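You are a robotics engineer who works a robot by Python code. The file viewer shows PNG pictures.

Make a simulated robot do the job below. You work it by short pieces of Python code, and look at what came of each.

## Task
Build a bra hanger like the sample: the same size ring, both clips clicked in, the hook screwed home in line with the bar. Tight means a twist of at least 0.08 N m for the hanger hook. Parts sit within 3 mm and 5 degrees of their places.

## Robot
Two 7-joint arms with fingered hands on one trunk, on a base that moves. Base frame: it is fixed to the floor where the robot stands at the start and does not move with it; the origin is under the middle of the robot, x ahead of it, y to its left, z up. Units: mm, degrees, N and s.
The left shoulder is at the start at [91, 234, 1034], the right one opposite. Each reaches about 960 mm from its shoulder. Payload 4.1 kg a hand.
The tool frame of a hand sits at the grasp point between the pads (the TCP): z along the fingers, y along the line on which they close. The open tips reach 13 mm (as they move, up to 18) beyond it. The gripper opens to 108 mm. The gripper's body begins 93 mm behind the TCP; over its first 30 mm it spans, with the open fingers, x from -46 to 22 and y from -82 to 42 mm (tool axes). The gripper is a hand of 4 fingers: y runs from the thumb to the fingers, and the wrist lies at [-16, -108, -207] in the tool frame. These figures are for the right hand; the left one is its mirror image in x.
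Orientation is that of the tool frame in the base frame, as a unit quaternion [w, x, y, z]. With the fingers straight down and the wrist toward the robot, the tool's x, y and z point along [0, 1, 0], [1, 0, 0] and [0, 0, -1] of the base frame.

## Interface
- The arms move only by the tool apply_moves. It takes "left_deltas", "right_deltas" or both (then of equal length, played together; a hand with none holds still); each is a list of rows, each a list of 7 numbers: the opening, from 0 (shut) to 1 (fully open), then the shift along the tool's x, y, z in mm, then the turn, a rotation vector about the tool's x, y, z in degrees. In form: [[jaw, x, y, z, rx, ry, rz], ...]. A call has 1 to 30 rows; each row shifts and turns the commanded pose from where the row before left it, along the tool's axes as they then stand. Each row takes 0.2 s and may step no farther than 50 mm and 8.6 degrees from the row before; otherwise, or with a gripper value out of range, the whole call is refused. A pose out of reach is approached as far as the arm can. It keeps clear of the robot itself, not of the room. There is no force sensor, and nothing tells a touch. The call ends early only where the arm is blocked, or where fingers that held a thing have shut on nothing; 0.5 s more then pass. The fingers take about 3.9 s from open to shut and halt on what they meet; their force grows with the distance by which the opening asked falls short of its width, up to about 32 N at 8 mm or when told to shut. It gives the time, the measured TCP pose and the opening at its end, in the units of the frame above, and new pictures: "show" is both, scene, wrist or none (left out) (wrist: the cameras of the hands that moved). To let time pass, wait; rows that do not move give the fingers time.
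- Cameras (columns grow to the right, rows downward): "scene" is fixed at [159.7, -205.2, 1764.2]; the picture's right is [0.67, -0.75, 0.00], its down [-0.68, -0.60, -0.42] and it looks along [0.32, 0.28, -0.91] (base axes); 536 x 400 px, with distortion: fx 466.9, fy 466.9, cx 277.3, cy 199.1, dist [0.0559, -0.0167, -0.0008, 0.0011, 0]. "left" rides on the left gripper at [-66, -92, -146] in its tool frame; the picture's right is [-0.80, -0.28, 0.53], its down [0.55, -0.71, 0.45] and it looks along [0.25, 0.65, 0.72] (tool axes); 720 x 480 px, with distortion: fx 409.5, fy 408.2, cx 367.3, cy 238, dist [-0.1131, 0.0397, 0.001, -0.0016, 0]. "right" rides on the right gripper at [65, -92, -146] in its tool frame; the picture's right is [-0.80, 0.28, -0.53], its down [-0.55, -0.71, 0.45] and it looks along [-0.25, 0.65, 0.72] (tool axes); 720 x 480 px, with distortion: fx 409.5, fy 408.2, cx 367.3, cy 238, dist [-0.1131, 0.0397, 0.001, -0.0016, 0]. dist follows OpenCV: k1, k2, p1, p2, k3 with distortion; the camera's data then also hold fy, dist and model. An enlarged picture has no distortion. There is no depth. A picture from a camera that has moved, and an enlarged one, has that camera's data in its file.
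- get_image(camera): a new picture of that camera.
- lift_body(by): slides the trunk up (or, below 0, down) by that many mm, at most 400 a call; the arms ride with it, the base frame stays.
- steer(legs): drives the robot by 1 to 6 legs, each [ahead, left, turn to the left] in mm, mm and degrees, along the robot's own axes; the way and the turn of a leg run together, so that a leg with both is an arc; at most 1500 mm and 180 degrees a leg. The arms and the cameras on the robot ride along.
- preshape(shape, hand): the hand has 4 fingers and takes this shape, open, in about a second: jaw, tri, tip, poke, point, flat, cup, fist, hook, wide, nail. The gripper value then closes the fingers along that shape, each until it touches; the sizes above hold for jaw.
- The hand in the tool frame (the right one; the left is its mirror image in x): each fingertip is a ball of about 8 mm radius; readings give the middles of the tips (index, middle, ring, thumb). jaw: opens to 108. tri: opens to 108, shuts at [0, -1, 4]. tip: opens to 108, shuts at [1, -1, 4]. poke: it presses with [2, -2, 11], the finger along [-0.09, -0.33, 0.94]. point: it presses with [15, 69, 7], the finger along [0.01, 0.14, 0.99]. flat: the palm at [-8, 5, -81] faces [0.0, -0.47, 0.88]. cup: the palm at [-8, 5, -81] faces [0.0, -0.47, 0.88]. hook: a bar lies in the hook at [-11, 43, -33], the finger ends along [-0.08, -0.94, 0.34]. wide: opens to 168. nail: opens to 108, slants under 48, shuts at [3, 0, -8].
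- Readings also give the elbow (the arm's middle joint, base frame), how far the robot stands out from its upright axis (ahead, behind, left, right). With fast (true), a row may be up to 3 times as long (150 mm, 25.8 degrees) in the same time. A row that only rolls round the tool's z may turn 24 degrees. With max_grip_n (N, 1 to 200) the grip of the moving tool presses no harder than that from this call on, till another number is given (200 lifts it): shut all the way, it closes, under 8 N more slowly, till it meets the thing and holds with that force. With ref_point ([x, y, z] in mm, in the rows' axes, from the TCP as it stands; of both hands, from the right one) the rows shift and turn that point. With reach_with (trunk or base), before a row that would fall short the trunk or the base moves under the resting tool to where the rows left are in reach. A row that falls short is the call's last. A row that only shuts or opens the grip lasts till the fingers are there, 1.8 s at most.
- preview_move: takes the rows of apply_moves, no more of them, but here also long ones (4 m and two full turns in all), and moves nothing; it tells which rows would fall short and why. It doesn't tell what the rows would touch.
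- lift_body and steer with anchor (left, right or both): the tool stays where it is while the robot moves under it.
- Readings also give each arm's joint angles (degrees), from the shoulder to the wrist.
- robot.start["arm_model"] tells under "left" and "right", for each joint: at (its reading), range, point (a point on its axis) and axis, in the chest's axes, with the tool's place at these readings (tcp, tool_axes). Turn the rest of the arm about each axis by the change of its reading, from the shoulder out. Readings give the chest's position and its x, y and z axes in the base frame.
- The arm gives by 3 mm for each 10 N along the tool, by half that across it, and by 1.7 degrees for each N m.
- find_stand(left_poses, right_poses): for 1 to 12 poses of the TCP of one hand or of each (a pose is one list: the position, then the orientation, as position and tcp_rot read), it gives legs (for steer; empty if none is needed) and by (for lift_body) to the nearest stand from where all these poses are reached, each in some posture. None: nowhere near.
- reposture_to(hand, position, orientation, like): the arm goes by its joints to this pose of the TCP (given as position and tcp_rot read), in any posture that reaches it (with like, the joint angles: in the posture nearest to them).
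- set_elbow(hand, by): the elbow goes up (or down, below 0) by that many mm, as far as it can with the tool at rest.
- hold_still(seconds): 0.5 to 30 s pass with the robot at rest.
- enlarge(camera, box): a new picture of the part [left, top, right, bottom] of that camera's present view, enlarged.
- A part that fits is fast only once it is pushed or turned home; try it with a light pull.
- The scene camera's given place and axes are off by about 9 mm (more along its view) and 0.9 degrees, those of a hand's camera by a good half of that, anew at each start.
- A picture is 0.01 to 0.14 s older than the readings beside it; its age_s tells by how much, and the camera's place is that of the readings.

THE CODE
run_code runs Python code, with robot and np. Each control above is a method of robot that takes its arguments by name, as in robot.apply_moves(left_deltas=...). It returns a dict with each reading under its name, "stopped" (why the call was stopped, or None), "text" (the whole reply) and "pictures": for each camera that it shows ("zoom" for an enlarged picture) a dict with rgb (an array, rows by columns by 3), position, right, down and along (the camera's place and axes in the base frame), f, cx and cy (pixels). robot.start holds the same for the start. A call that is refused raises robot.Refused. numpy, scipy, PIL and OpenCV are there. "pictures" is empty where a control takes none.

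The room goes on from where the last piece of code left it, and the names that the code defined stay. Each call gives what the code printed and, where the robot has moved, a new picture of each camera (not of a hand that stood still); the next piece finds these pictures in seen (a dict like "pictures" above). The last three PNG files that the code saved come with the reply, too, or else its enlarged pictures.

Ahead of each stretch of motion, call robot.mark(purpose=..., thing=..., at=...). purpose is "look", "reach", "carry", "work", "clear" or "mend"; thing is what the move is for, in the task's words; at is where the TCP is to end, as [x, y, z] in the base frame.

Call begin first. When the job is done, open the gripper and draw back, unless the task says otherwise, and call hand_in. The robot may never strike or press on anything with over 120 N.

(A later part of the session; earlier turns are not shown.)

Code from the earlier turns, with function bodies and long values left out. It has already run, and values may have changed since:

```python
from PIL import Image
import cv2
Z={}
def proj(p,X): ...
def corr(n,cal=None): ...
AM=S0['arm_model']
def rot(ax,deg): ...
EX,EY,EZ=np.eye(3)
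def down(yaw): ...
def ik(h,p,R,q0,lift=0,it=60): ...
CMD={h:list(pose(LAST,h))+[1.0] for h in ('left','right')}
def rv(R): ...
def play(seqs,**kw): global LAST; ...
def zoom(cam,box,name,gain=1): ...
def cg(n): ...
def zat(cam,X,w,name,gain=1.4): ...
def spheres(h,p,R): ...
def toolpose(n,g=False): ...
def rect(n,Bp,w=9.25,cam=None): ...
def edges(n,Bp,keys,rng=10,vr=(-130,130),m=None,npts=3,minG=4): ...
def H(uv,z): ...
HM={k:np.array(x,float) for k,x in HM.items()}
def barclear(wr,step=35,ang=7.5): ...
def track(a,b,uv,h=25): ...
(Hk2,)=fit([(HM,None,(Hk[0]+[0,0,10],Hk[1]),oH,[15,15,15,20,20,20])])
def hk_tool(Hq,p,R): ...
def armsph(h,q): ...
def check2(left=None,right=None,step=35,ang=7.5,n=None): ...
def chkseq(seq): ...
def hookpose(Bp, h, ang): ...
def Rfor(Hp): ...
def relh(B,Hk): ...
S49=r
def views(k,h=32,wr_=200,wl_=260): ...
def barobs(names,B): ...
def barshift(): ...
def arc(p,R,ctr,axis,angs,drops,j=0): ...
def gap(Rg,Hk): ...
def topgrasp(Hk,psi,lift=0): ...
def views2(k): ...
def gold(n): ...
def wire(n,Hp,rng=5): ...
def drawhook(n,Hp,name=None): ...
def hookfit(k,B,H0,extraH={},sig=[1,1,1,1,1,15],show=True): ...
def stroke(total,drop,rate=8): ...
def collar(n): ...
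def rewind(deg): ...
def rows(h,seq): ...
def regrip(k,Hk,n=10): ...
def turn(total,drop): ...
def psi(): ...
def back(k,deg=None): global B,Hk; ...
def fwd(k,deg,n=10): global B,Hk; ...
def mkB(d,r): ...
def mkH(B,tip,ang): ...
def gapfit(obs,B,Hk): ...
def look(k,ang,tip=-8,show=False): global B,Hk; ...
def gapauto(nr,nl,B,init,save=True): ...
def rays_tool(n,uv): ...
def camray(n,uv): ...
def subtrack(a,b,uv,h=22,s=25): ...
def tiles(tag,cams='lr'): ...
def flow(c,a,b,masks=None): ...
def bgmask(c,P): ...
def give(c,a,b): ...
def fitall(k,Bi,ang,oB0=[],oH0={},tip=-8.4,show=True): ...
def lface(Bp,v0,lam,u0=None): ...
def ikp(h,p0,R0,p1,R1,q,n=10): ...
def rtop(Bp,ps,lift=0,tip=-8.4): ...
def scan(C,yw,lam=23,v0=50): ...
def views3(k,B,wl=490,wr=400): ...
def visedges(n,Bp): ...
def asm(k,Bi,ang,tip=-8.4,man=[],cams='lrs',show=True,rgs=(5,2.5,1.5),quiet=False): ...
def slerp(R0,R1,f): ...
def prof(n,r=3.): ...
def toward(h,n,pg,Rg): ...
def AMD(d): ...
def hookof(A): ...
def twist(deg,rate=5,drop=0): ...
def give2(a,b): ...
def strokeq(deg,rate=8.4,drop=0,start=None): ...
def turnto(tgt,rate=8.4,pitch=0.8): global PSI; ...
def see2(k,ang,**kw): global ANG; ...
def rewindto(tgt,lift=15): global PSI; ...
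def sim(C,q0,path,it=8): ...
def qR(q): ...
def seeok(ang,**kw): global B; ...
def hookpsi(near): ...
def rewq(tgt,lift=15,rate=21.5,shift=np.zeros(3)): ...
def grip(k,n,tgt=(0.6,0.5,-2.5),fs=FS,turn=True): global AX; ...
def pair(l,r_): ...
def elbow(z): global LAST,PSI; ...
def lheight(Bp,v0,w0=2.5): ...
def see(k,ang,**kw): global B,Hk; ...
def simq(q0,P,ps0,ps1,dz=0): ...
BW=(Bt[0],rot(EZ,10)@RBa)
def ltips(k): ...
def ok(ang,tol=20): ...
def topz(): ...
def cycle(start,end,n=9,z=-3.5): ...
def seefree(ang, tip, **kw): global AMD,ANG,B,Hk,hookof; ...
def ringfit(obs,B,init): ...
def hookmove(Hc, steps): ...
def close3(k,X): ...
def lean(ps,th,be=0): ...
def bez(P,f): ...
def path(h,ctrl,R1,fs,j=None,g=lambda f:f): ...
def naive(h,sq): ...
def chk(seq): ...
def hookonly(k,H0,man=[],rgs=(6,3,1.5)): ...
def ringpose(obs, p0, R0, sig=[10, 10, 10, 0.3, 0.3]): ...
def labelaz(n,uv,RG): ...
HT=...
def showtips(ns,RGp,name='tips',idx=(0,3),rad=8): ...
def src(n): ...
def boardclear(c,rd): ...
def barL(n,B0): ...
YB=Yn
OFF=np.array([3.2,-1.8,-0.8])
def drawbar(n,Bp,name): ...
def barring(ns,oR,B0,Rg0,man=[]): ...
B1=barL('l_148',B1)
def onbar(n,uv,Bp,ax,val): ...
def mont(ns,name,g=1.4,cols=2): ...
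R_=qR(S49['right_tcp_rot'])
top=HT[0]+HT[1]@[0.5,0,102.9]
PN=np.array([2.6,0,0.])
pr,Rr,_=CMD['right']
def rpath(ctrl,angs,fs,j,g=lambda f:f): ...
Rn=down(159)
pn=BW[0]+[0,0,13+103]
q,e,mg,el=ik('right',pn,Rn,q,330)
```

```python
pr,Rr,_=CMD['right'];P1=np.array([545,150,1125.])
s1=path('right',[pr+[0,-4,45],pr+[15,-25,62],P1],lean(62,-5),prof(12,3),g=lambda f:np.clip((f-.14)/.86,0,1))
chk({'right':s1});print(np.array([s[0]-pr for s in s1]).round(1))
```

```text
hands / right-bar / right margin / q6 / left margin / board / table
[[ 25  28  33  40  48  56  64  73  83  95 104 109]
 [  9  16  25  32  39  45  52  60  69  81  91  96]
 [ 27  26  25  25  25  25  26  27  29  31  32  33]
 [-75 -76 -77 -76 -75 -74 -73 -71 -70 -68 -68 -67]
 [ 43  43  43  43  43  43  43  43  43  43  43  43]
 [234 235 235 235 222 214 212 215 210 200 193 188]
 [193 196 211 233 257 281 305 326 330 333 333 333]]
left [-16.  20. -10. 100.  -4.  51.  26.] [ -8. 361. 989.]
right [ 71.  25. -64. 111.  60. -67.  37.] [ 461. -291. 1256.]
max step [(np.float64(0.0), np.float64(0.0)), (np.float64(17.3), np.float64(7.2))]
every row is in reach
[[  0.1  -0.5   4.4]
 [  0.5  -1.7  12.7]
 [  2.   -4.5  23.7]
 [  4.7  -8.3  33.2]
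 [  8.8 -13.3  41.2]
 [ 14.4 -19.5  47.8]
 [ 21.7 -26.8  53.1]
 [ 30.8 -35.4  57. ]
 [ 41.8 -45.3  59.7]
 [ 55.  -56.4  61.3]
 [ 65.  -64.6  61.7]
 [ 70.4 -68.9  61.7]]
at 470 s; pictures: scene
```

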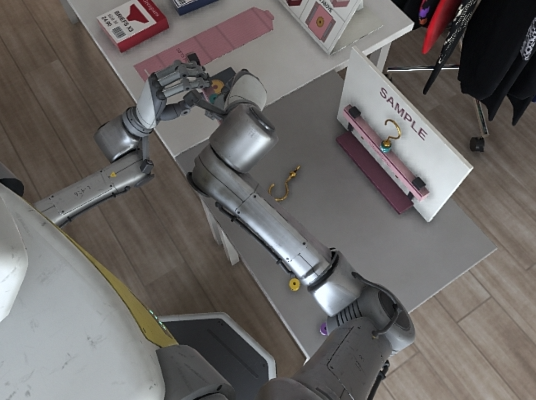

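```python
robot.mark(purpose='clear',thing='size ring',at=[float(x) for x in P1+OFF])
play({'right':s1})
robot.mark(purpose='reach',thing='hanger hook',at=[485.,89.,830.])
LAST=robot.preshape(shape='nail',hand='right');CMD['right'][2]=1;print(LAST['right_position'],CMD['right'][0],LAST['right_width'])
pr,Rr,_=CMD['right'];Rn=down(183.5);top=np.array([485.2,86.7,802.7]);pH=top+[0,0,24]-Rn@PN-OFF
s2=path('right',[pr+[25,-50,-30],pH+[50,0,170],pH+[0,0,60],pH],Rn,prof(22,4),j=.19,g=lambda f:np.clip(f/.82,0,1))
chk({'right':s2})
```

```text
t 473.0 stopped None
right [ 546.8  148.7 1123.9] err [ 1.8 -1.3 -1.1] [ 0.31 -0.35 -0.29] w 38.7 tips [[0.0, 27.3, 4.7], [-9.9, -3.7, -51.2], [-26.6, -7.5, -59.8], [-2.7, -26.0, 2.9]] q [71.1, 25.9, -65.6, 111.0, 59.2, -65.4, 37.4] el [456.3, -296.8, 1265.1]
[546.4, 148.1, 1122.8] [ 545.  150. 1125.] 104.7
hands / right-bar / right margin / q6 / left margin / board / table
[[111 113 115 114 112 111 110 105 102 103 104 105 111 114 116 115  91  81  73  69  66  65]
 [ 96  97  97  93  86  79  70  58  48  37  27  23  14   9  10   3   2   8  18  25  21  19]
 [ 34  34  36  38  41  43  46  48  45  42  38  35  32  29  26  24  22  23  23  24  24  24]
 [-65 -63 -61 -60 -60 -61 -63 -66 -70 -73 -77 -80 -83 -86 -89 -91 -93 -92 -92 -91 -91 -91]
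 [ 43  43  43  43  43  43  43  43  43  43  43  43  43  43  43  43  43  43  43  43  43  43]
 [187 184 180 177 177 173 162 153 146 140 126 113 104  97  95  98 104 105 107 108 109 109]
 [331 328 321 311 299 285 270 254 237 219 201 182 162 143 124 106  88  72  56  45  39  36]]
left [-16.  20. -10. 100.  -4.  51.  26.] [ -8. 361. 989.]
right [  63.    1.  -79.   60.   98.  -91. -115.] [ 417. -154. 1166.]
max step [(np.float64(0.0), np.float64(0.0)), (np.float64(20.2), np.float64(7.8))]
every row is in reach
at 474 s; pictures: scene, right
```

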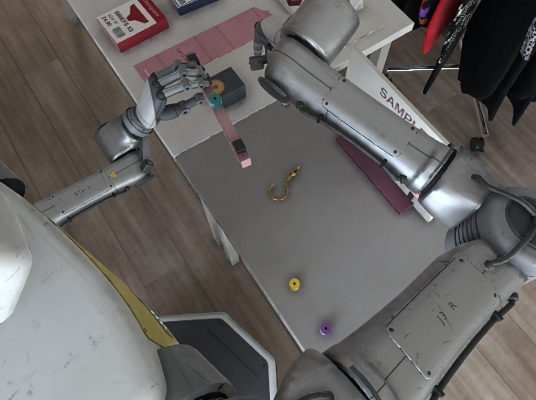

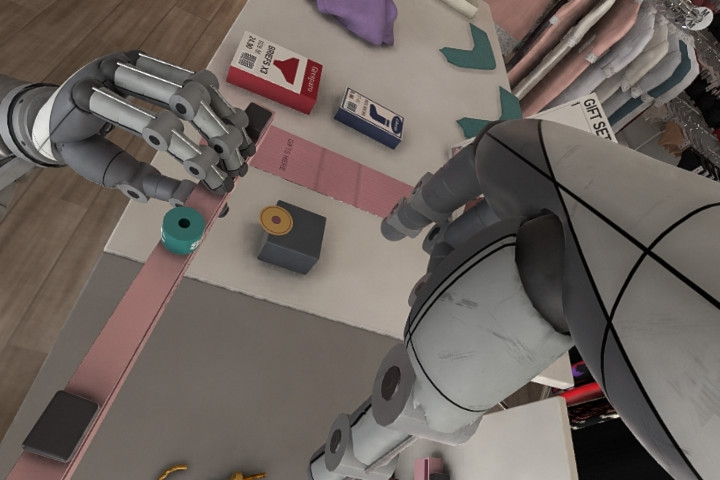

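```python
def barpts():
    p,R,_=CMD['left'];return p+R@YB[0]+np.array([[0,v_,0] for v_ in range(-125,126,10)]+[[u_,s*108,0] for u_ in (-42,-28,14) for s in (1,-1)]+[[20,0,0]])@(R@YB[1]).T
def who(sq):
    bp=barpts()
    for (p,R,_),(q,e,mg,el) in zip(sq,naive('right',sq)):
        c,rd=spheres('right',p,R);c2,r2=armsph('right',q);c=np.vstack([c,c2]);rd=np.r_[rd,r2];d=np.linalg.norm(c[:,None]-bp[None],axis=2)-rd[:,None]-13
        i,j=np.unravel_index(d.argmin(),d.shape);print(p.round(),round(d.min()),i,c[i].round(),bp[j].round(),el.round())
who(s2)
def drawarm(name='arm'):
    n='s_cur';Z[n]=robot.get_image(camera='scene')['pictures']['scene'];c_=corr(n);im=cv2.resize(Z[n]['rgb'],None,fx=2,fy=2)
    c,rd=spheres('right',np.array(LAST['right_position']),qR(LAST['right_tcp_rot']));c2,r2=armsph('right',np.array(LAST['right_joint angles']))
    for x,r_ in zip(np.vstack([c,c2]),np.r_[rd,r2]):
        cv2.circle(im,tuple(int(v) for v in 2*proj(c_,x)[0]),int(2*r_*c_['f']/((x-c_['position'])@c_['along'])),(255,255,0),1)
    Image.fromarray(im).save(name+'.png')
drawarm()
```

```text
[ 546.  147. 1123.] 90 0 [ 556.  167. 1121.] [ 478.  221. 1060.] [ 463. -296. 1265.]
[ 548.  142. 1120.] 91 0 [ 557.  163. 1118.] [ 478.  221. 1060.] [ 462. -301. 1267.]
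[ 551.  136. 1113.] 91 0 [ 557.  157. 1111.] [ 478.  221. 1060.] [ 461. -307. 1268.]
[ 552.  128. 1103.] 90 0 [ 555.  149. 1101.] [ 478.  221. 1060.] [ 461. -311. 1269.]
[ 552.  121. 1091.] 86 0 [ 552.  143. 1089.] [ 461.  179. 1040.] [ 460. -312. 1267.]
[ 550.  115. 1077.] 79 0 [ 547.  137. 1075.] [ 458.  169. 1040.] [ 459. -309. 1262.]
[ 547.  110. 1062.] 70 2 [ 540.  143. 1082.] [ 461.  179. 1040.] [ 459. -304. 1256.]
[ 543.  106. 1045.] 58 2 [ 531.  138. 1066.] [ 458.  169. 1040.] [ 458. -296. 1249.]
[ 538.  102. 1028.] 48 2 [ 522.  132. 1049.] [ 454.  160. 1040.] [ 457. -287. 1242.]
[ 533.   99. 1010.] 37 3 [ 509.  132. 1059.] [ 450.  151. 1040.] [ 456. -275. 1234.]
[527.  97. 992.] 27 3 [ 498.  126. 1041.] [ 447.  141. 1040.] [ 455. -263. 1227.]
[520.  95. 973.] 23 3 [ 488.  120. 1022.] [ 447.  141. 1040.] [ 453. -249. 1220.]
[514.  94. 954.] 14 3 [ 478.  114. 1003.] [438. 120. 998.] [ 451. -234. 1214.]
[507.  93. 935.] 9 3 [469. 108. 983.] [438. 120. 998.] [ 448. -219. 1207.]
[501.  92. 916.] 10 8 [ 495.  107. 1011.] [ 438.  120. 1012.] [ 444. -203. 1201.]
[495.  92. 898.] 3 8 [487. 105. 993.] [438. 120. 998.] [ 440. -187. 1196.]
[490.  91. 880.] 2 8 [480. 103. 975.] [438. 120. 998.] [ 434. -171. 1191.]
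[486.  91. 864.] 8 8 [476. 103. 959.] [438. 120. 998.] [ 429. -167. 1182.]
[484.  91. 848.] 18 8 [473. 102. 943.] [438. 120. 998.] [ 424. -162. 1175.]
[482.  91. 837.] 25 17 [ 528.  144. 1089.] [ 458.  169. 1040.] [ 421. -158. 1170.]
[482.  91. 831.] 21 17 [ 528.  145. 1082.] [ 458.  169. 1040.] [ 418. -155. 1167.]
[482.  91. 828.] 19 17 [ 528.  146. 1079.] [ 458.  169. 1040.] [ 417. -154. 1166.]
at 474 s; pictures: arm.png
```

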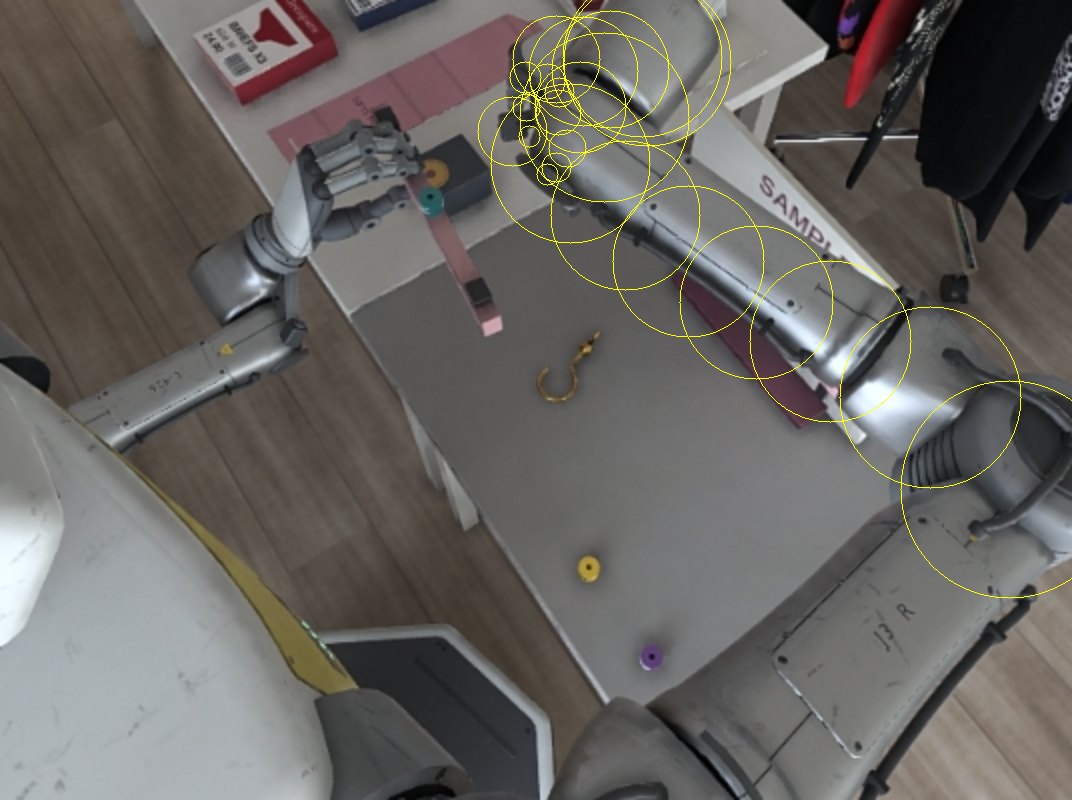

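```python
pl,Rl,_=CMD['left'];dL=BW[1]@[0,8,38.]
s2=path('right',[pr+[30,-55,-30],pH+[75,-15,150],pH+[15,-5,45],pH],Rn,prof(22,4),j=.19,g=lambda f:np.clip(f/.82,0,1))
sl=path('left',[pl+dL],Rl,np.r_[prof(14,5),np.ones(8)])
chk({'left':sl,'right':s2})
for P_ in (BW[0],BW[0]+dL):
    q,e,mg,el=ik('right',P_+[0,0,108],down(-21),np.array([71,26,-65,111,59,-65,100.]),330);print(q.round(),mg,el,simq(q,P_+[0,0,108],-21,170))
```

```text
hands / right-bar / right margin / q6 / left margin / board / table
[[112 116 121 124 127 130 133 135 136 140 140 143 148 149 149 145 120 111 104  99  97  96]
 [ 97  99 103 103 102 101  95  91  87  81  77  72  66  64  62  54  50  50  52  55  56  54]
 [ 34  35  36  39  41  45  48  48  45  41  38  34  31  28  25  23  21  22  23  24  24  24]
 [-65 -63 -61 -60 -60 -61 -63 -67 -70 -74 -77 -81 -84 -87 -90 -92 -94 -93 -92 -91 -91 -91]
 [ 43  43  43  43  43  43  43  43  43  42  42  42  42  42  42  42  42  42  42  42  42  42]
 [186 183 178 173 169 163 150 138 129 123 107  94  84  78  78  83  92  97 102 106 108 109]
 [331 328 321 309 296 281 264 247 228 209 189 170 150 131 113  96  80  65  52  43  38  36]]
left [-20.  22.  -9. 102.  -4.  53.  27.] [ -37.  371. 1000.]
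right [  63.    1.  -79.   60.   98.  -91. -115.] [ 417. -154. 1165.]
max step [(np.float64(3.9), np.float64(0.0)), (np.float64(20.5), np.float64(7.8))]
every row is in reach
[119.   3. -96. 103.  83. -85. 144.] 26.268937901275777 [ 413.22  -62.29 1504.51] (80, 1607, array([ 128.,   -7., -147.,   62.,   29.,   80.,   37.]))
[123.  -1. -95. 102.  87. -85. 147.] 22.480220666235496 [ 393.08  -34.57 1513.47] (77, 1597, array([ 131.,   -8., -144.,   66.,   30.,   77.,   39.]))
at 474 s; pictures: scene
```

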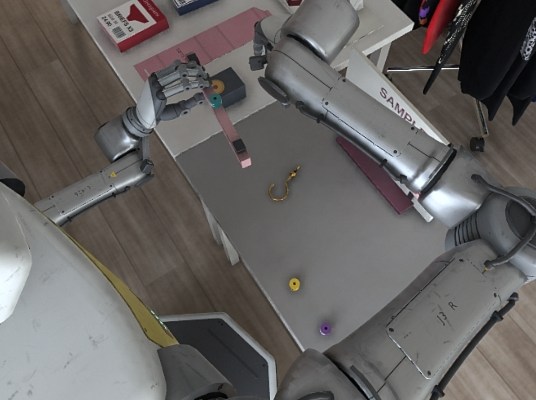

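```python
robot.mark(purpose='reach',thing='hanger hook',at=[float(x) for x in pH+OFF])
play({'left':sl,'right':s2})
BW0=BW;BW=(B1[0]+dL,rot(EZ,-1.3)@BW[1]);B1=(B1[0]+dL,B1[1])
zat('right',top+[12,0,0],270,'r_149',1.5);zat('scene',HT[0]+HT[1]@[0,0,70],70,'s_149',1.2);zat('left',BW[0]+[0,0,21],120,'l_149b',1.6)
```

```text
t 478.8 stopped None
left [ 463.6  289.3 1040.9] err [-0.15 -1.07  0.99] [-0.15 -0.   -0.14] w 23.2 tips [[-8.4, 17.7, 1.3], [9.5, 18.5, 2.5], [27.2, 19.3, -0.4], [0.6, -17.3, 2.2]] q [-20.0, 21.4, -9.3, 100.9, -3.7, 54.1, 26.9] el [-37.0, 368.0, 1004.4]
right [484.2  89.5 825.9] err [ 2.36 -1.6  -1.6 ] [-0.07 -0.25 -0.26] w 21.3 tips [[1.6, 17.7, -7.7], [-8.7, -4.3, -51.1], [-27.1, -7.1, -59.7], [0.8, -18.9, -8.8]] q [62.5, 0.9, -78.7, 58.6, 96.7, -90.7, -116.5] el [410.6, -149.6, 1168.0]
at 479 s; pictures: scene, right, left, r_149.png, s_149.png, l_149b.png
```

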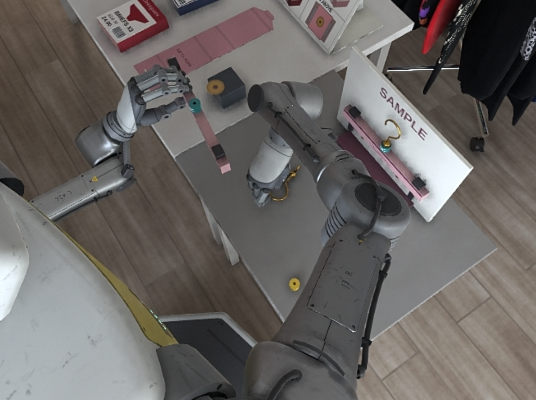

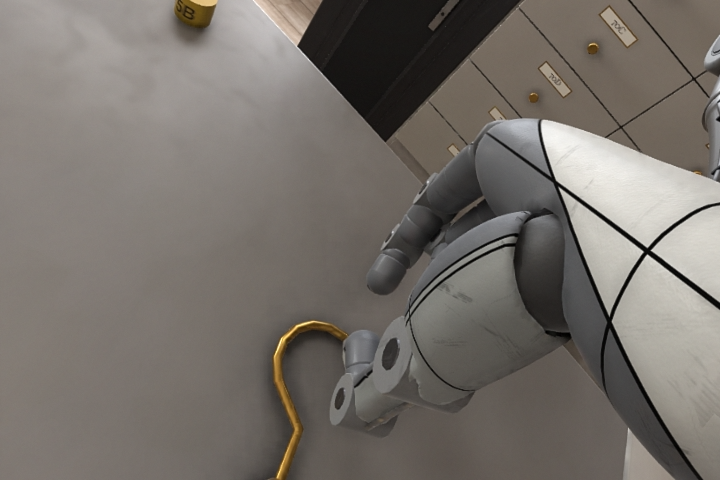

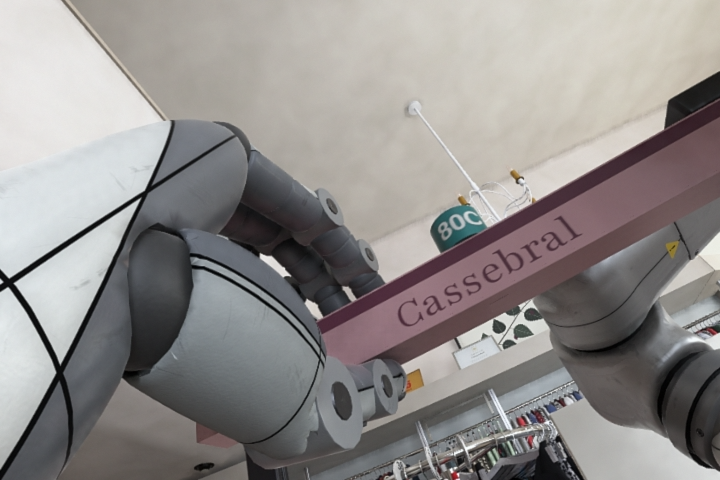

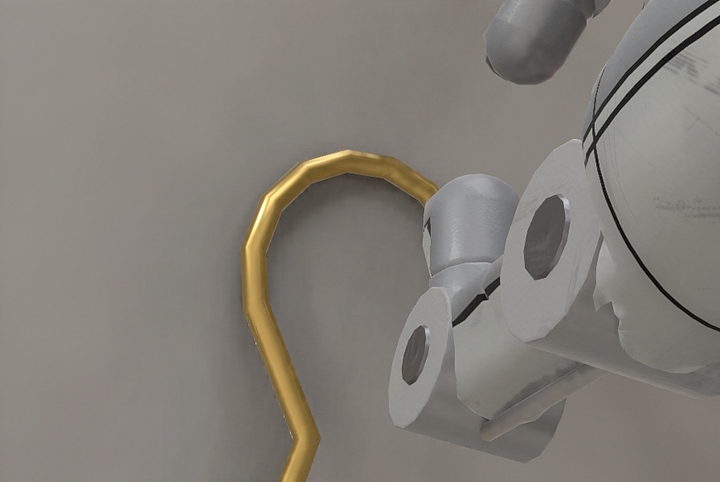

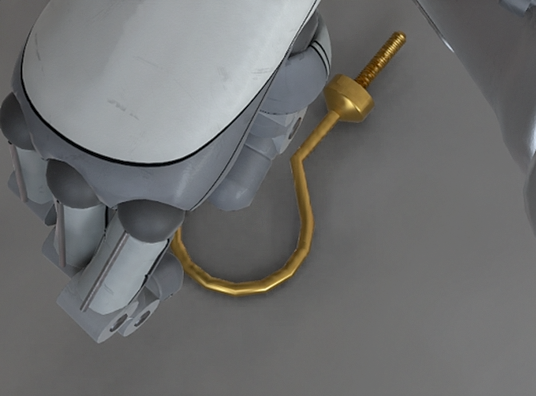

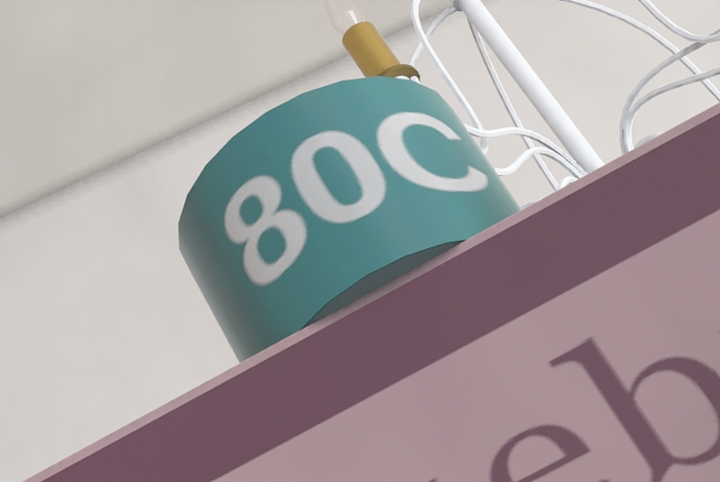

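```python
H1=hookonly('149',HT)
p,R=toolpose('r_149',True)
def intool(n,uv,ax,val):
    return onbar(n,uv,toolpose(n,True),ax,val)
for x in (4,7,10,13): print(x,intool('r_149',(416,355),0,x),intool('r_149',(545,238),0,x))
c=cg('r_149');print(c['f'])
for k in ('elb','k1','k2','k5','k6','k7','k8'): print(k,R.T@(H1[0]+H1[1]@HM[k]-p))
print(p)
# thumb joint as seen in the first insertion
Image.fromarray(cv2.resize((255*(Z['l_49']['rgb']/255.)**(1/1.6)).astype(np.uint8)[:240,150:600],None,fx=2,fy=2)).save('m1.png');mont(['l_48','s_46','s_47','l_50'],'m2')
```

```text
groups {'r[579.1  31.5 973.3]': array([ 0.04, -0.13,  0.06, -1.5 , -0.48, -0.14])}
[7, 9] tip [587.33  92.09 812.63] top [485.03  86.11 803.27] axis [-0.99 -0.06 -0.09] open [-0.07  0.99  0.08]
  in tool: tip [   3.97 -102.79   13.23] top [ 3.87 -1.98 22.15] axis [-0.    1.    0.09] open [-1.    0.01 -0.09]
4 [  4.   -39.94 -10.15] [  4.   -28.91 -36.3 ]
7 [  7.   -42.45 -16.9 ] [  7.   -31.98 -41.73]
10 [ 10.   -44.96 -23.65] [ 10.   -35.05 -47.15]
13 [ 13.   -47.47 -30.39] [ 13.   -38.12 -52.58]
1041.7
elb [  3.92 -48.7   18.02]
k1 [ 19.14 -34.36  20.63]
k2 [ 23.52 -25.12  21.84]
k5 [15.13 -3.65 23.  ]
k6 [ 7.06 -0.31 22.58]
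k7 [-1.51 -0.25 21.83]
k8 [-9.18 -3.98 20.82]
[484.45  90.06 825.55]
at 479 s; pictures: ov_s.png, m1.png, m2.png
```

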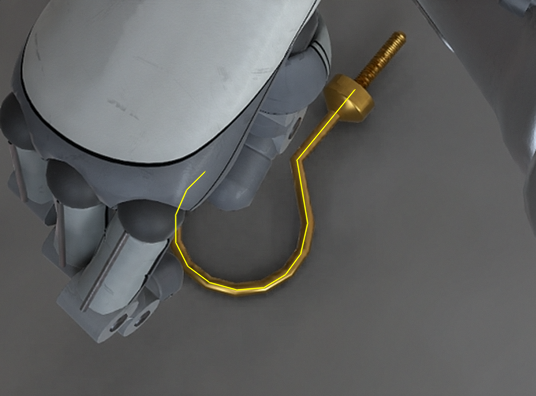

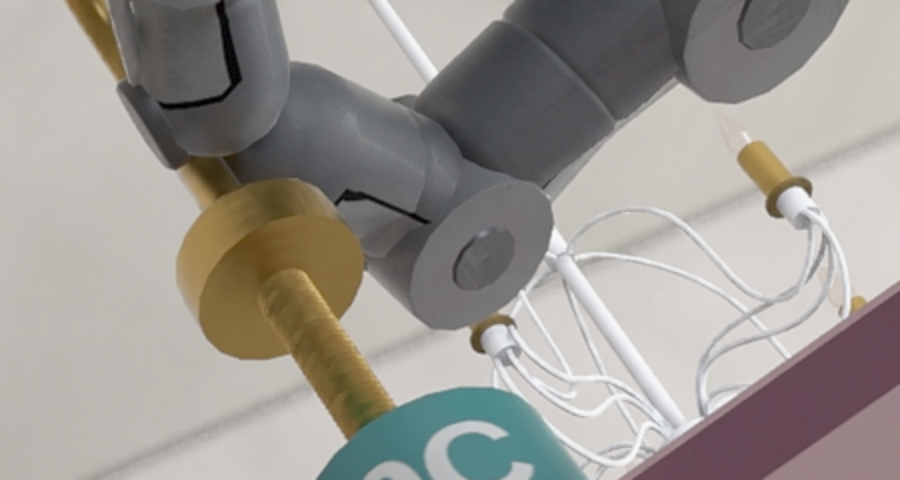

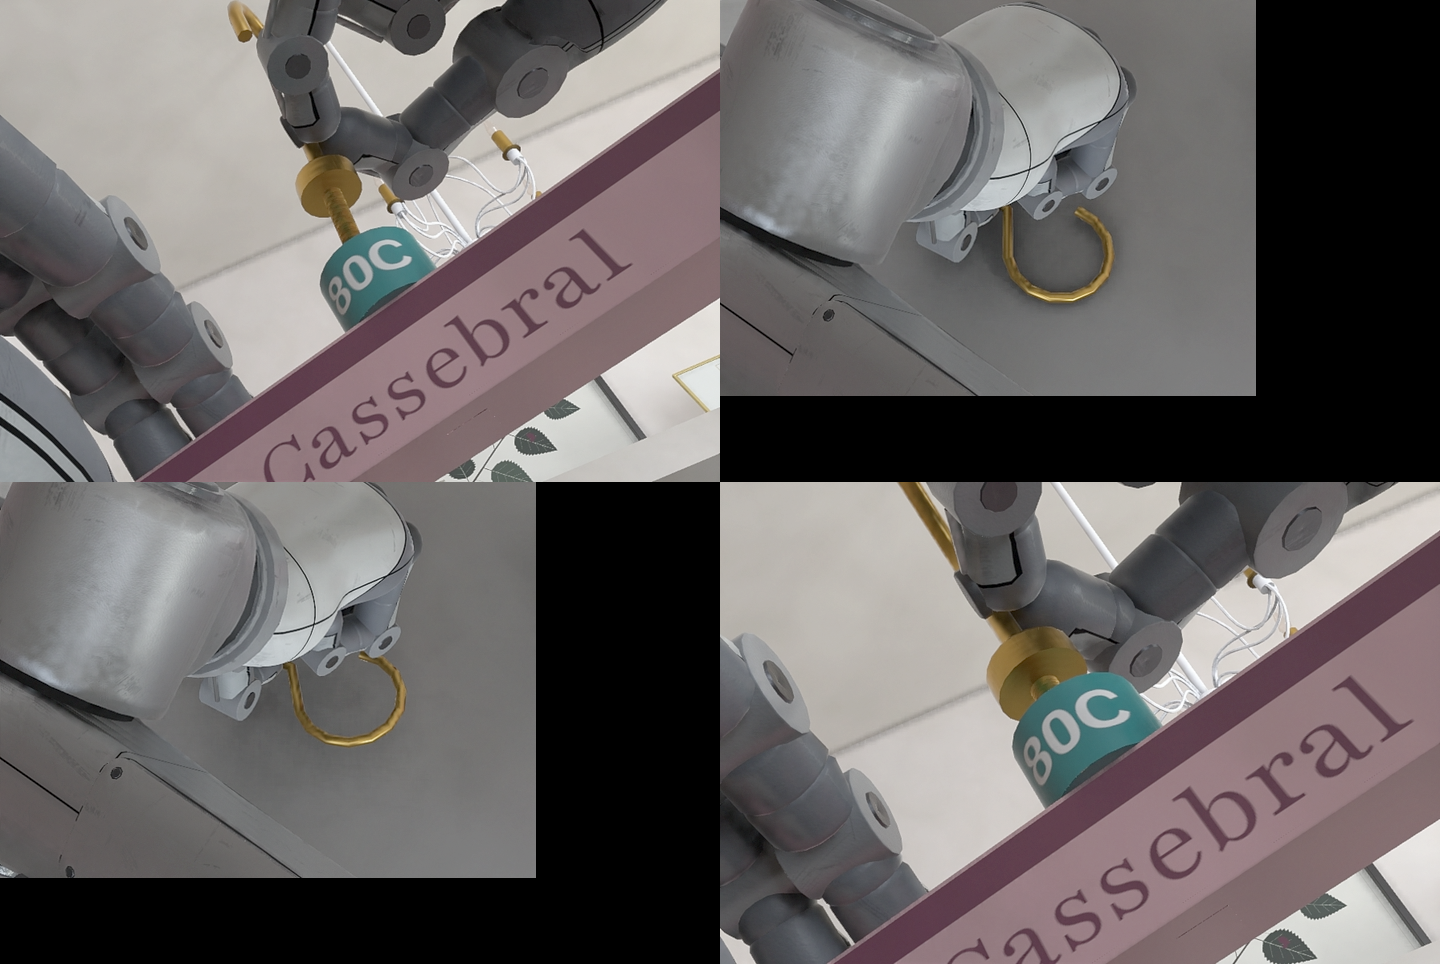

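```python
pr,Rr,_=CMD['right'];pn=pr+[0,0,-24.0];p0_=toolpose('r_149')[0]
robot.mark(purpose='reach',thing='hanger hook',at=[float(x) for x in pn+OFF])
play({'right':path('right',[pn],Rr,[.2,.5,.75,.9,.97,1],j=.14)})
zat('right',top+[12,0,0],210,'r_150',1.5);zat('scene',HT[0]+HT[1]@[0,0,70],70,'s_150',1.2)
print(toolpose('r_150')[0]-p0_)
H2=hookonly('150',H1);p,R=toolpose('r_150',True)
for k in ('k6','k7'): print(k,R.T@(H2[0]+H2[1]@HM[k]-p))
```

```text
t 480.5 stopped None
right [485.5  89.9 801.4] err [ 3.66 -1.2  -2.1 ] [-0.07 -0.25 -0.26] w 15.2 tips [[1.9, 15.4, -6.8], [-8.8, -5.2, -50.5], [-27.4, -7.3, -59.8], [0.8, -15.9, -9.2]] q [63.5, -1.7, -83.5, 52.2, 100.1, -87.3, -120.7] el [404.4, -131.0, 1169.2]
[  1.69  -0.57 -22.63]
  groups {'r[580.7  30.6 950.6]': array([ 0.06, -0.12,  0.04, -1.34, -0.67,  0.03])}
[7, 7] tip [587.52  93.55 811.05] top [485.26  85.76 802.76] axis [-0.99 -0.08 -0.08] open [-0.08  1.    0.05]
  in tool: tip [   1.97 -101.81   -7.74] top [ 3.74 -0.93  0.12] axis [0.02 1.   0.08] open [-1.    0.02 -0.05]
k6 [6.96 0.69 0.42]
k7 [-1.62  0.88 -0.03]
at 480 s; pictures: scene, right, s_150.png, ov_r.png, ov_s.png
```

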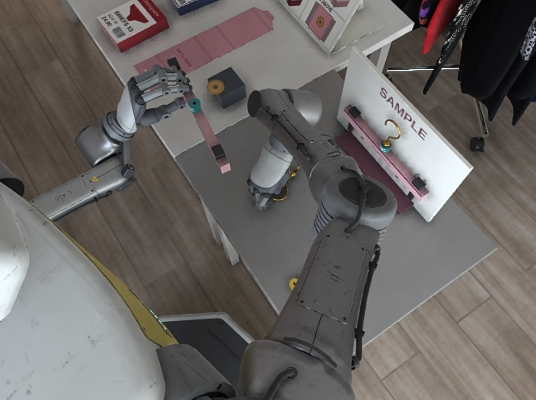

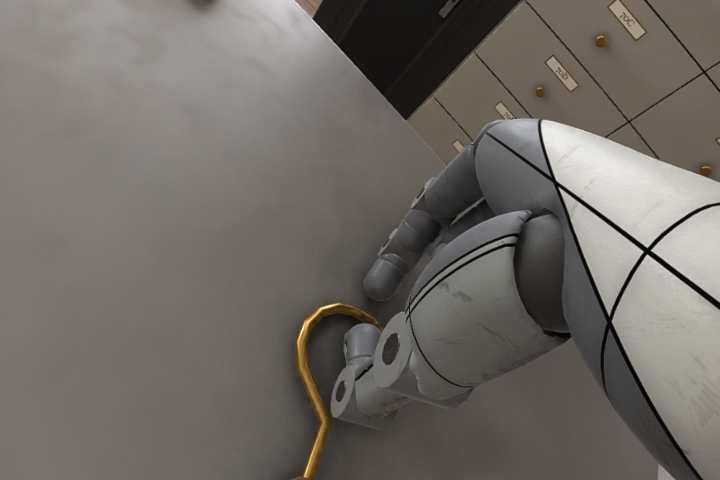

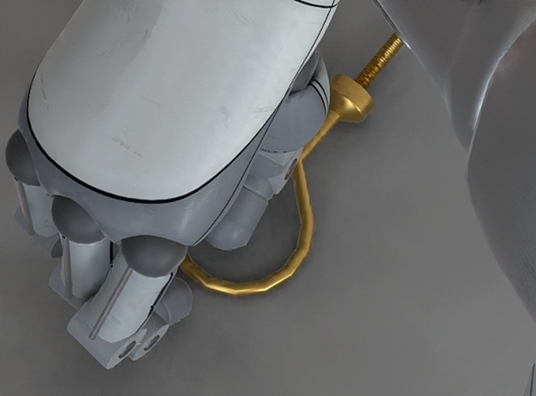

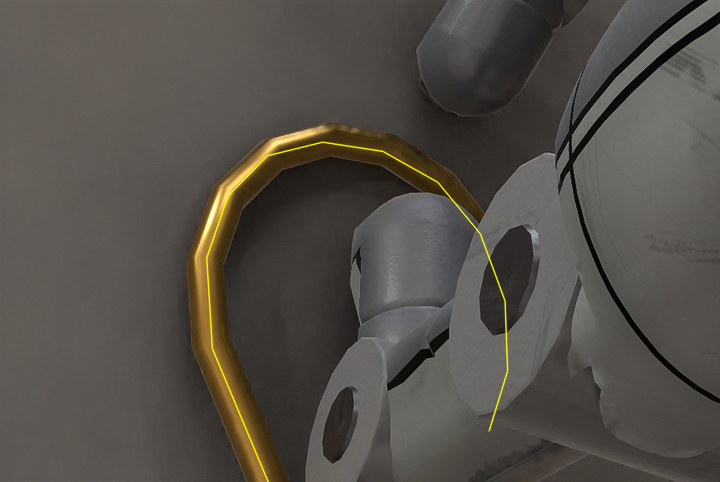

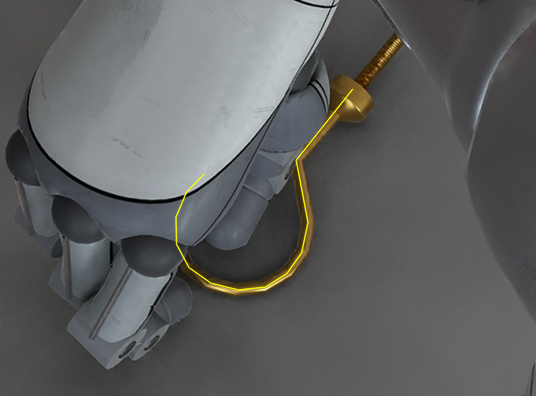

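```python
BX=[270,260,420,360];zoom('right',BX,'r_150b',1.5)
pr,Rr,_=CMD['right'];pn=pr+[0,0,-1.5]
play({'right':[(pn,Rr,.14)]})
zoom('right',BX,'r_151b',1.5)
def shift(a,b,uv,h=25,s=25):
    A,B_=[cv2.GaussianBlur(cv2.cvtColor(Z[n]['rgb'],cv2.COLOR_RGB2GRAY).astype(np.float32),(0,0),1.2) for n in (a,b)];x,y=uv
    m=cv2.matchTemplate(B_[y-h-s:y+h+s+1,x-h-s:x+h+s+1],A[y-h:y+h+1,x-h:x+h+1],cv2.TM_CCOEFF_NORMED);_,mx,_,(i,j)=cv2.minMaxLoc(m)
    f=lambda a,b,c:.5*(a-c)/(a-2*b+c)
    return np.array([i-s+f(*m[j,i-1:i+2]),j-s+f(*m[j-1:j+2,i]),mx])
X=H2[0]+H2[1]@HM['k4'];c=cg('r_150b');uv=proj(c,X)[0];print(uv,'expected',proj(c,X+[0,0,1.5])[0]-uv,'seen',shift('r_150b','r_151b',uv.astype(int),45))
```

```text
t 481.2 stopped None
right [485.   91.3 800.8] err [ 3.16  0.2  -1.2 ] [-0.07 -0.25 -0.26] w 15.5 tips [[1.9, 14.8, -8.3], [-8.8, -5.2, -50.5], [-27.4, -7.3, -59.8], [0.8, -15.9, -9.2]] q [63.4, -2.0, -83.5, 51.5, 100.0, -87.5, -121.1] el [408.2, -135.5, 1166.9]
[236.21 249.22] expected [ 7.76 -5.48] seen [-0.85 -8.08  1.  ]
at 481 s; pictures: scene, r_150b.png, r_151b.png
```

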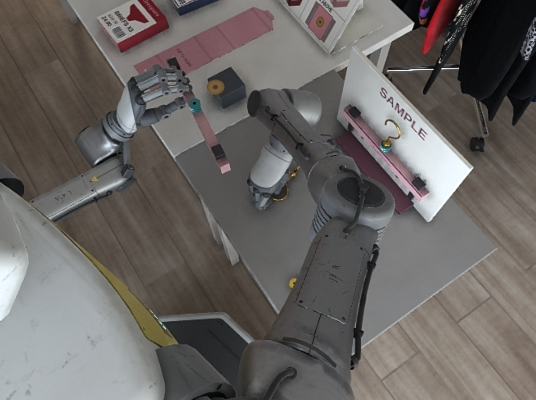

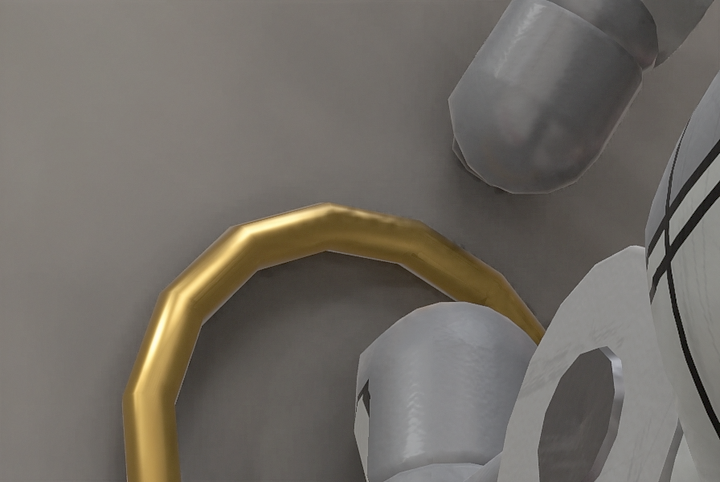

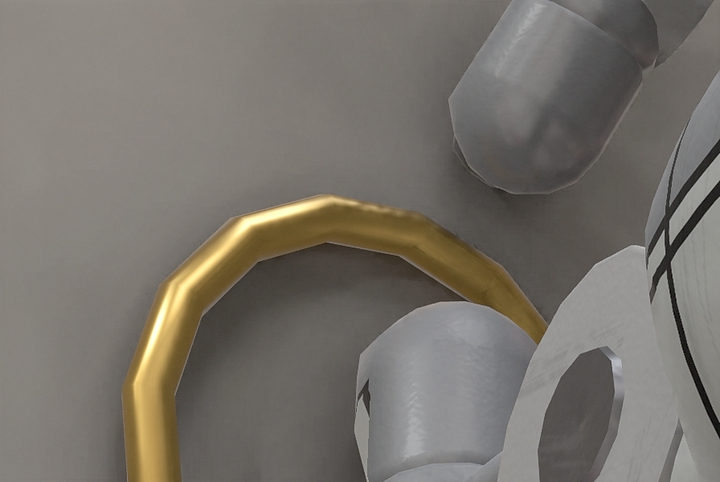

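```python
def handshift(a,b,Hh,keys=('k2','k3','k4','k5','k6')):
    c=cg(a);A=[];y=[]
    for k in keys:
        X=Hh[0]+Hh[1]@HM[k];uv=proj(c,X)[0]
        if not(70<uv[0]<650 and 70<uv[1]<410): continue
        A.append((proj(c,X-np.eye(3))-uv).T);y+=list(shift(a,b,uv.astype(int),42)[:2])
    A=np.vstack(A);x=np.linalg.lstsq(A,y,rcond=None)[0];print('hand moved',x,'res',(A@x-y).round(1),'index',shift(a,b,(560,100),40),'thumb',shift(a,b,(420,400),45))
handshift('r_150b','r_151b',H2)
```

```text
hand moved [ 0.55  0.42 -0.19] res [-0.1  0.3 -0.3  0.1  0.5 -0.4  1.   0.  -1.  -0.1] index [0.21 0.02 1.  ] thumb [ 0.19 -0.4   1.  ]
at 481 s; pictures: none, as the robot has not moved
```

```python
pr,Rr,_=CMD['right'];pn=pr+[0,0,1.2]
play({'right':[(pn,Rr,0),(pn,Rr,0),(pn,Rr,0)]},max_grip_n=5)
zoom('right',BX,'r_152b',1.5);zat('right',top+[12,0,0],210,'r_152',1.5);zat('scene',HT[0]+HT[1]@[0,0,70],70,'s_152',1.2)
H3=hookonly('152',H2);p,R=toolpose('r_152',True)
for k in ('k6','k7'): print(k,R.T@(H3[0]+H3[1]@HM[k]-p))
zoom('right',BX,'r_152b',1.5);
```

```text
t 482.4 stopped None
right [484.7  91.1 800.9] err [ 2.86  0.   -2.3 ] [-0.07 -0.25 -0.26] w 0.2 tips [[2.7, 6.5, -7.3], [-9.4, -4.1, -52.2], [-26.1, -7.9, -62.1], [1.8, -8.0, -9.1]] q [63.4, -1.8, -83.5, 51.8, 100.0, -87.4, -120.9] el [404.8, -133.4, 1170.2]
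  groups {'r[580.1  30.3 948.8]': array([ 0.04, -0.08,  0.03, -0.93, -0.43, -0.01])}
[6, 6] tip [587.1   98.67 812.34] top [485.35  86.31 803.25] axis [-0.99 -0.12 -0.09] open [-0.13  0.99  0.07]
  in tool: tip [  -2.92 -102.03  -10.66] top [ 3.45 -1.39 -2.1 ] axis [0.06 0.99 0.08] open [-1.    0.07 -0.07]
k6 [ 6.74  0.08 -1.73]
k7 [-1.82  0.67 -2.34]
at 482 s; pictures: scene, right, ov_r.png, ov_s.png, r_152b.png
```

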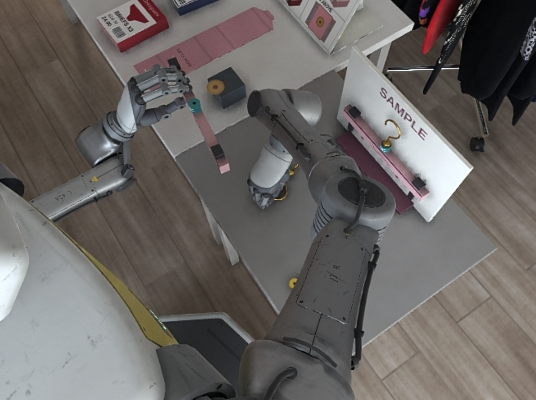

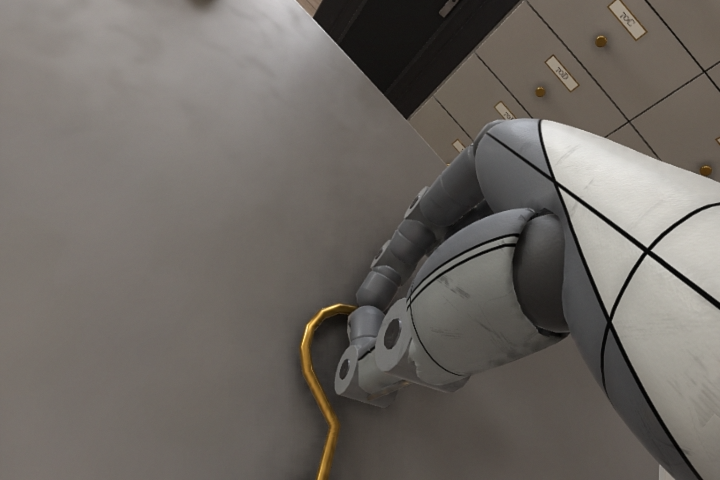

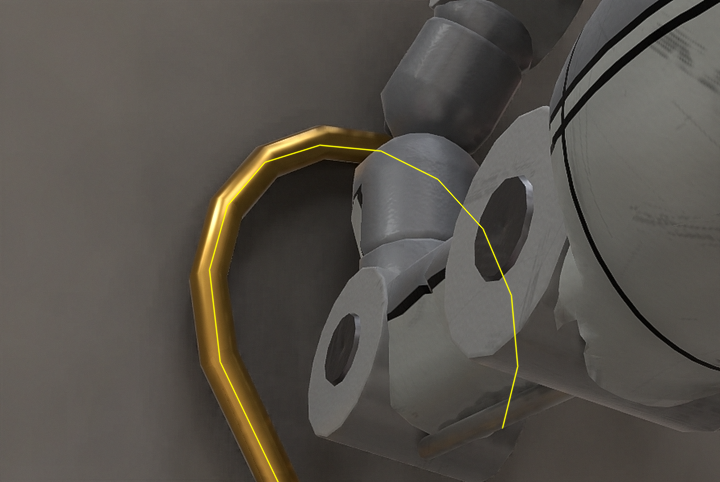

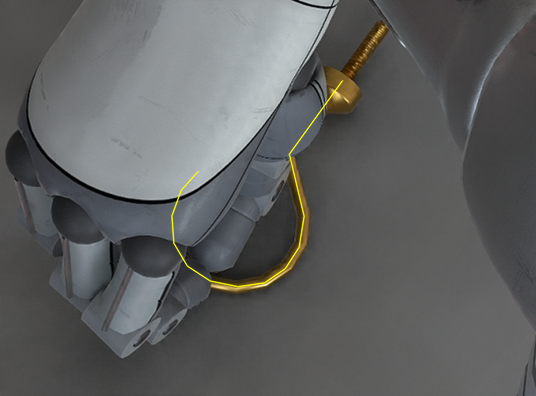

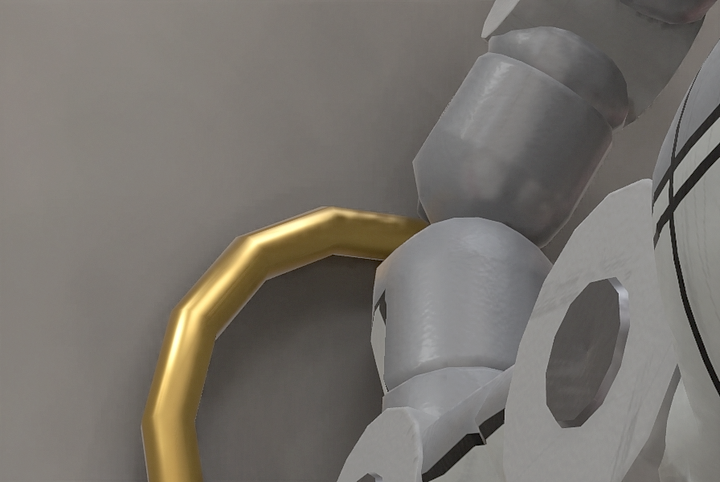

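```python
pr,Rr,_=CMD['right']
robot.mark(purpose='carry',thing='hanger hook',at=[float(x) for x in BW[0]+[0,0,140]])
play({'right':[(pr+[0.002*z*z,0,z],Rr,0) for z in (6,14,22,30,38,44)]})
zoom('right',[200,240,560,480],'r_153',1.5);zat('scene',HT[0]+HT[1]@[0,0,65]+[0,0,20],70,'s_153',1.2)
```

```text
t 484.1 stopped None
right [488.3  90.1 845.7] err [ 2.59 -1.   -1.5 ] [-0.07 -0.25 -0.26] w 0.2 tips [[3.9, 6.7, -7.0], [-9.2, -3.2, -61.7], [-27.2, -5.9, -69.3], [1.8, -8.0, -9.1]] q [65.9, 2.8, -81.0, 61.5, 101.4, -89.4, -115.0] el [422.4, -159.1, 1190.7]
at 484 s; pictures: scene, right, r_153.png, s_153.png
```

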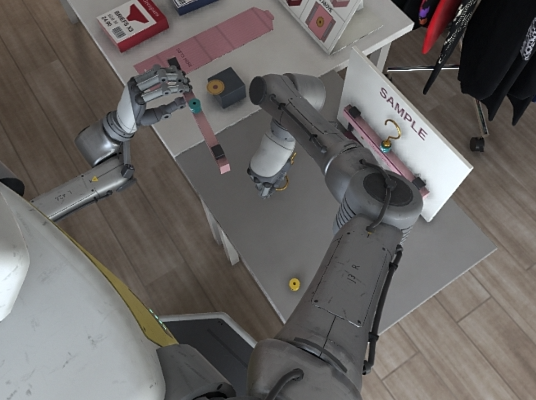

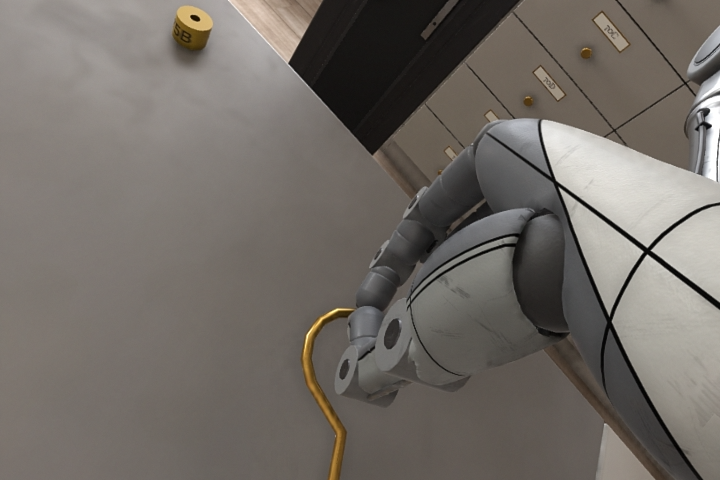

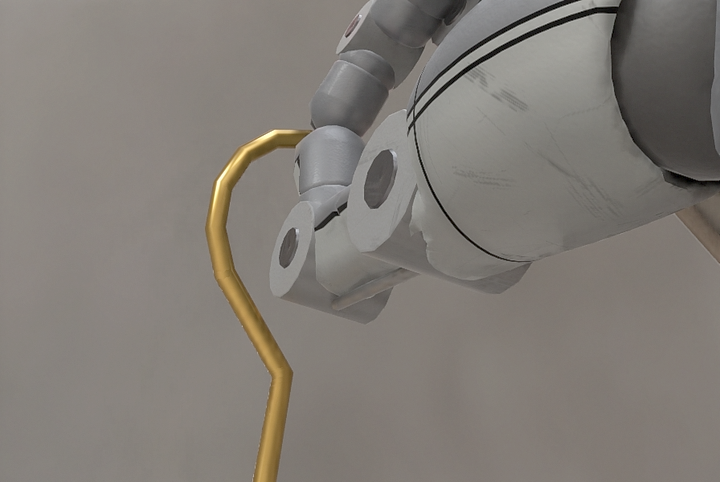

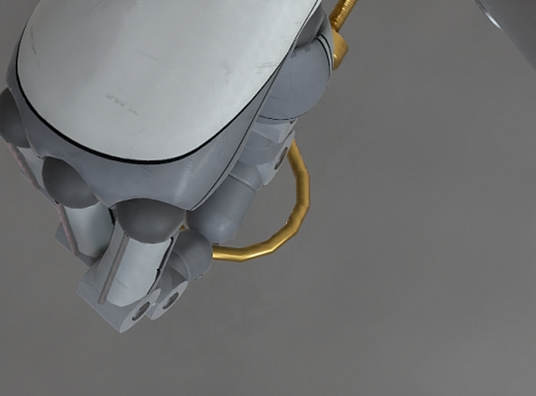

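```python
man=[('r_153',{'elb':(282,375),'k1':(224,274),'k2':(215,228),'k3':(223,184),'k4':(244,153),'k5':(276,138)})]
H4=hookonly('153',(H3[0]+[4,0,30],rot(EY,8)@H3[1]),man);p,R=toolpose('r_153',True)
for k in ('k6','k7'): print(k,R.T@(H4[0]+H4[1]@HM[k]-p))
```

```text
resid r_153 k2 [-0.01 -1.14]
  resid s_153 ('k1', 'k2') [0.61]
  resid s_153 ('k5', 'k6') [0.6]
  groups {'r[582.4  31.  992.8]': array([ 0.  , -0.14,  0.04, -1.81, -0.28, -0.57])}
[7, 6] tip [589.83 108.3  848.76] top [489.32  86.26 849.07] axis [-0.98 -0.21  0.  ] open [-0.21  0.97  0.15]
  in tool: tip [ -12.67 -102.25   -3.26] top [ 3.47 -2.34 -3.83] axis [ 0.16  0.99 -0.01] open [-0.98  0.16 -0.16]
k6 [ 6.86 -1.17 -3.34]
k7 [-1.53  0.18 -4.68]
at 484 s; pictures: ov_r.png, ov_s.png
```

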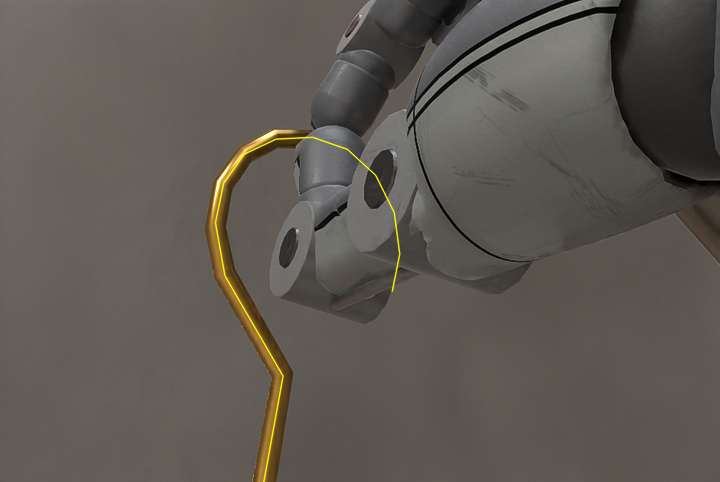

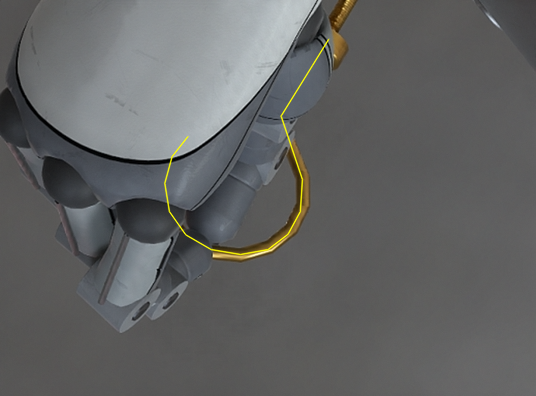

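```python
pr,Rr,_=CMD['right']
play({'right':[(pr,Rr,0)]*3},max_grip_n=1.5)
zoom('right',[200,240,560,480],'r_154',1.5);zat('scene',HT[0]+HT[1]@[0,0,65]+[0,0,20],70,'s_154',1.2);
```

```text
t 485.2 stopped None
right [488.2  90.1 845.7] err [ 2.49 -1.   -1.5 ] [-0.07 -0.25 -0.26] w 0.2 tips [[3.6, 8.0, -8.2], [-9.4, -3.2, -56.0], [-26.9, -7.0, -64.3], [1.8, -8.0, -9.1]] q [65.9, 2.8, -81.1, 61.5, 101.4, -89.4, -115.0] el [422.4, -159.1, 1190.7]
at 485 s; pictures: scene, r_154.png, s_154.png
```

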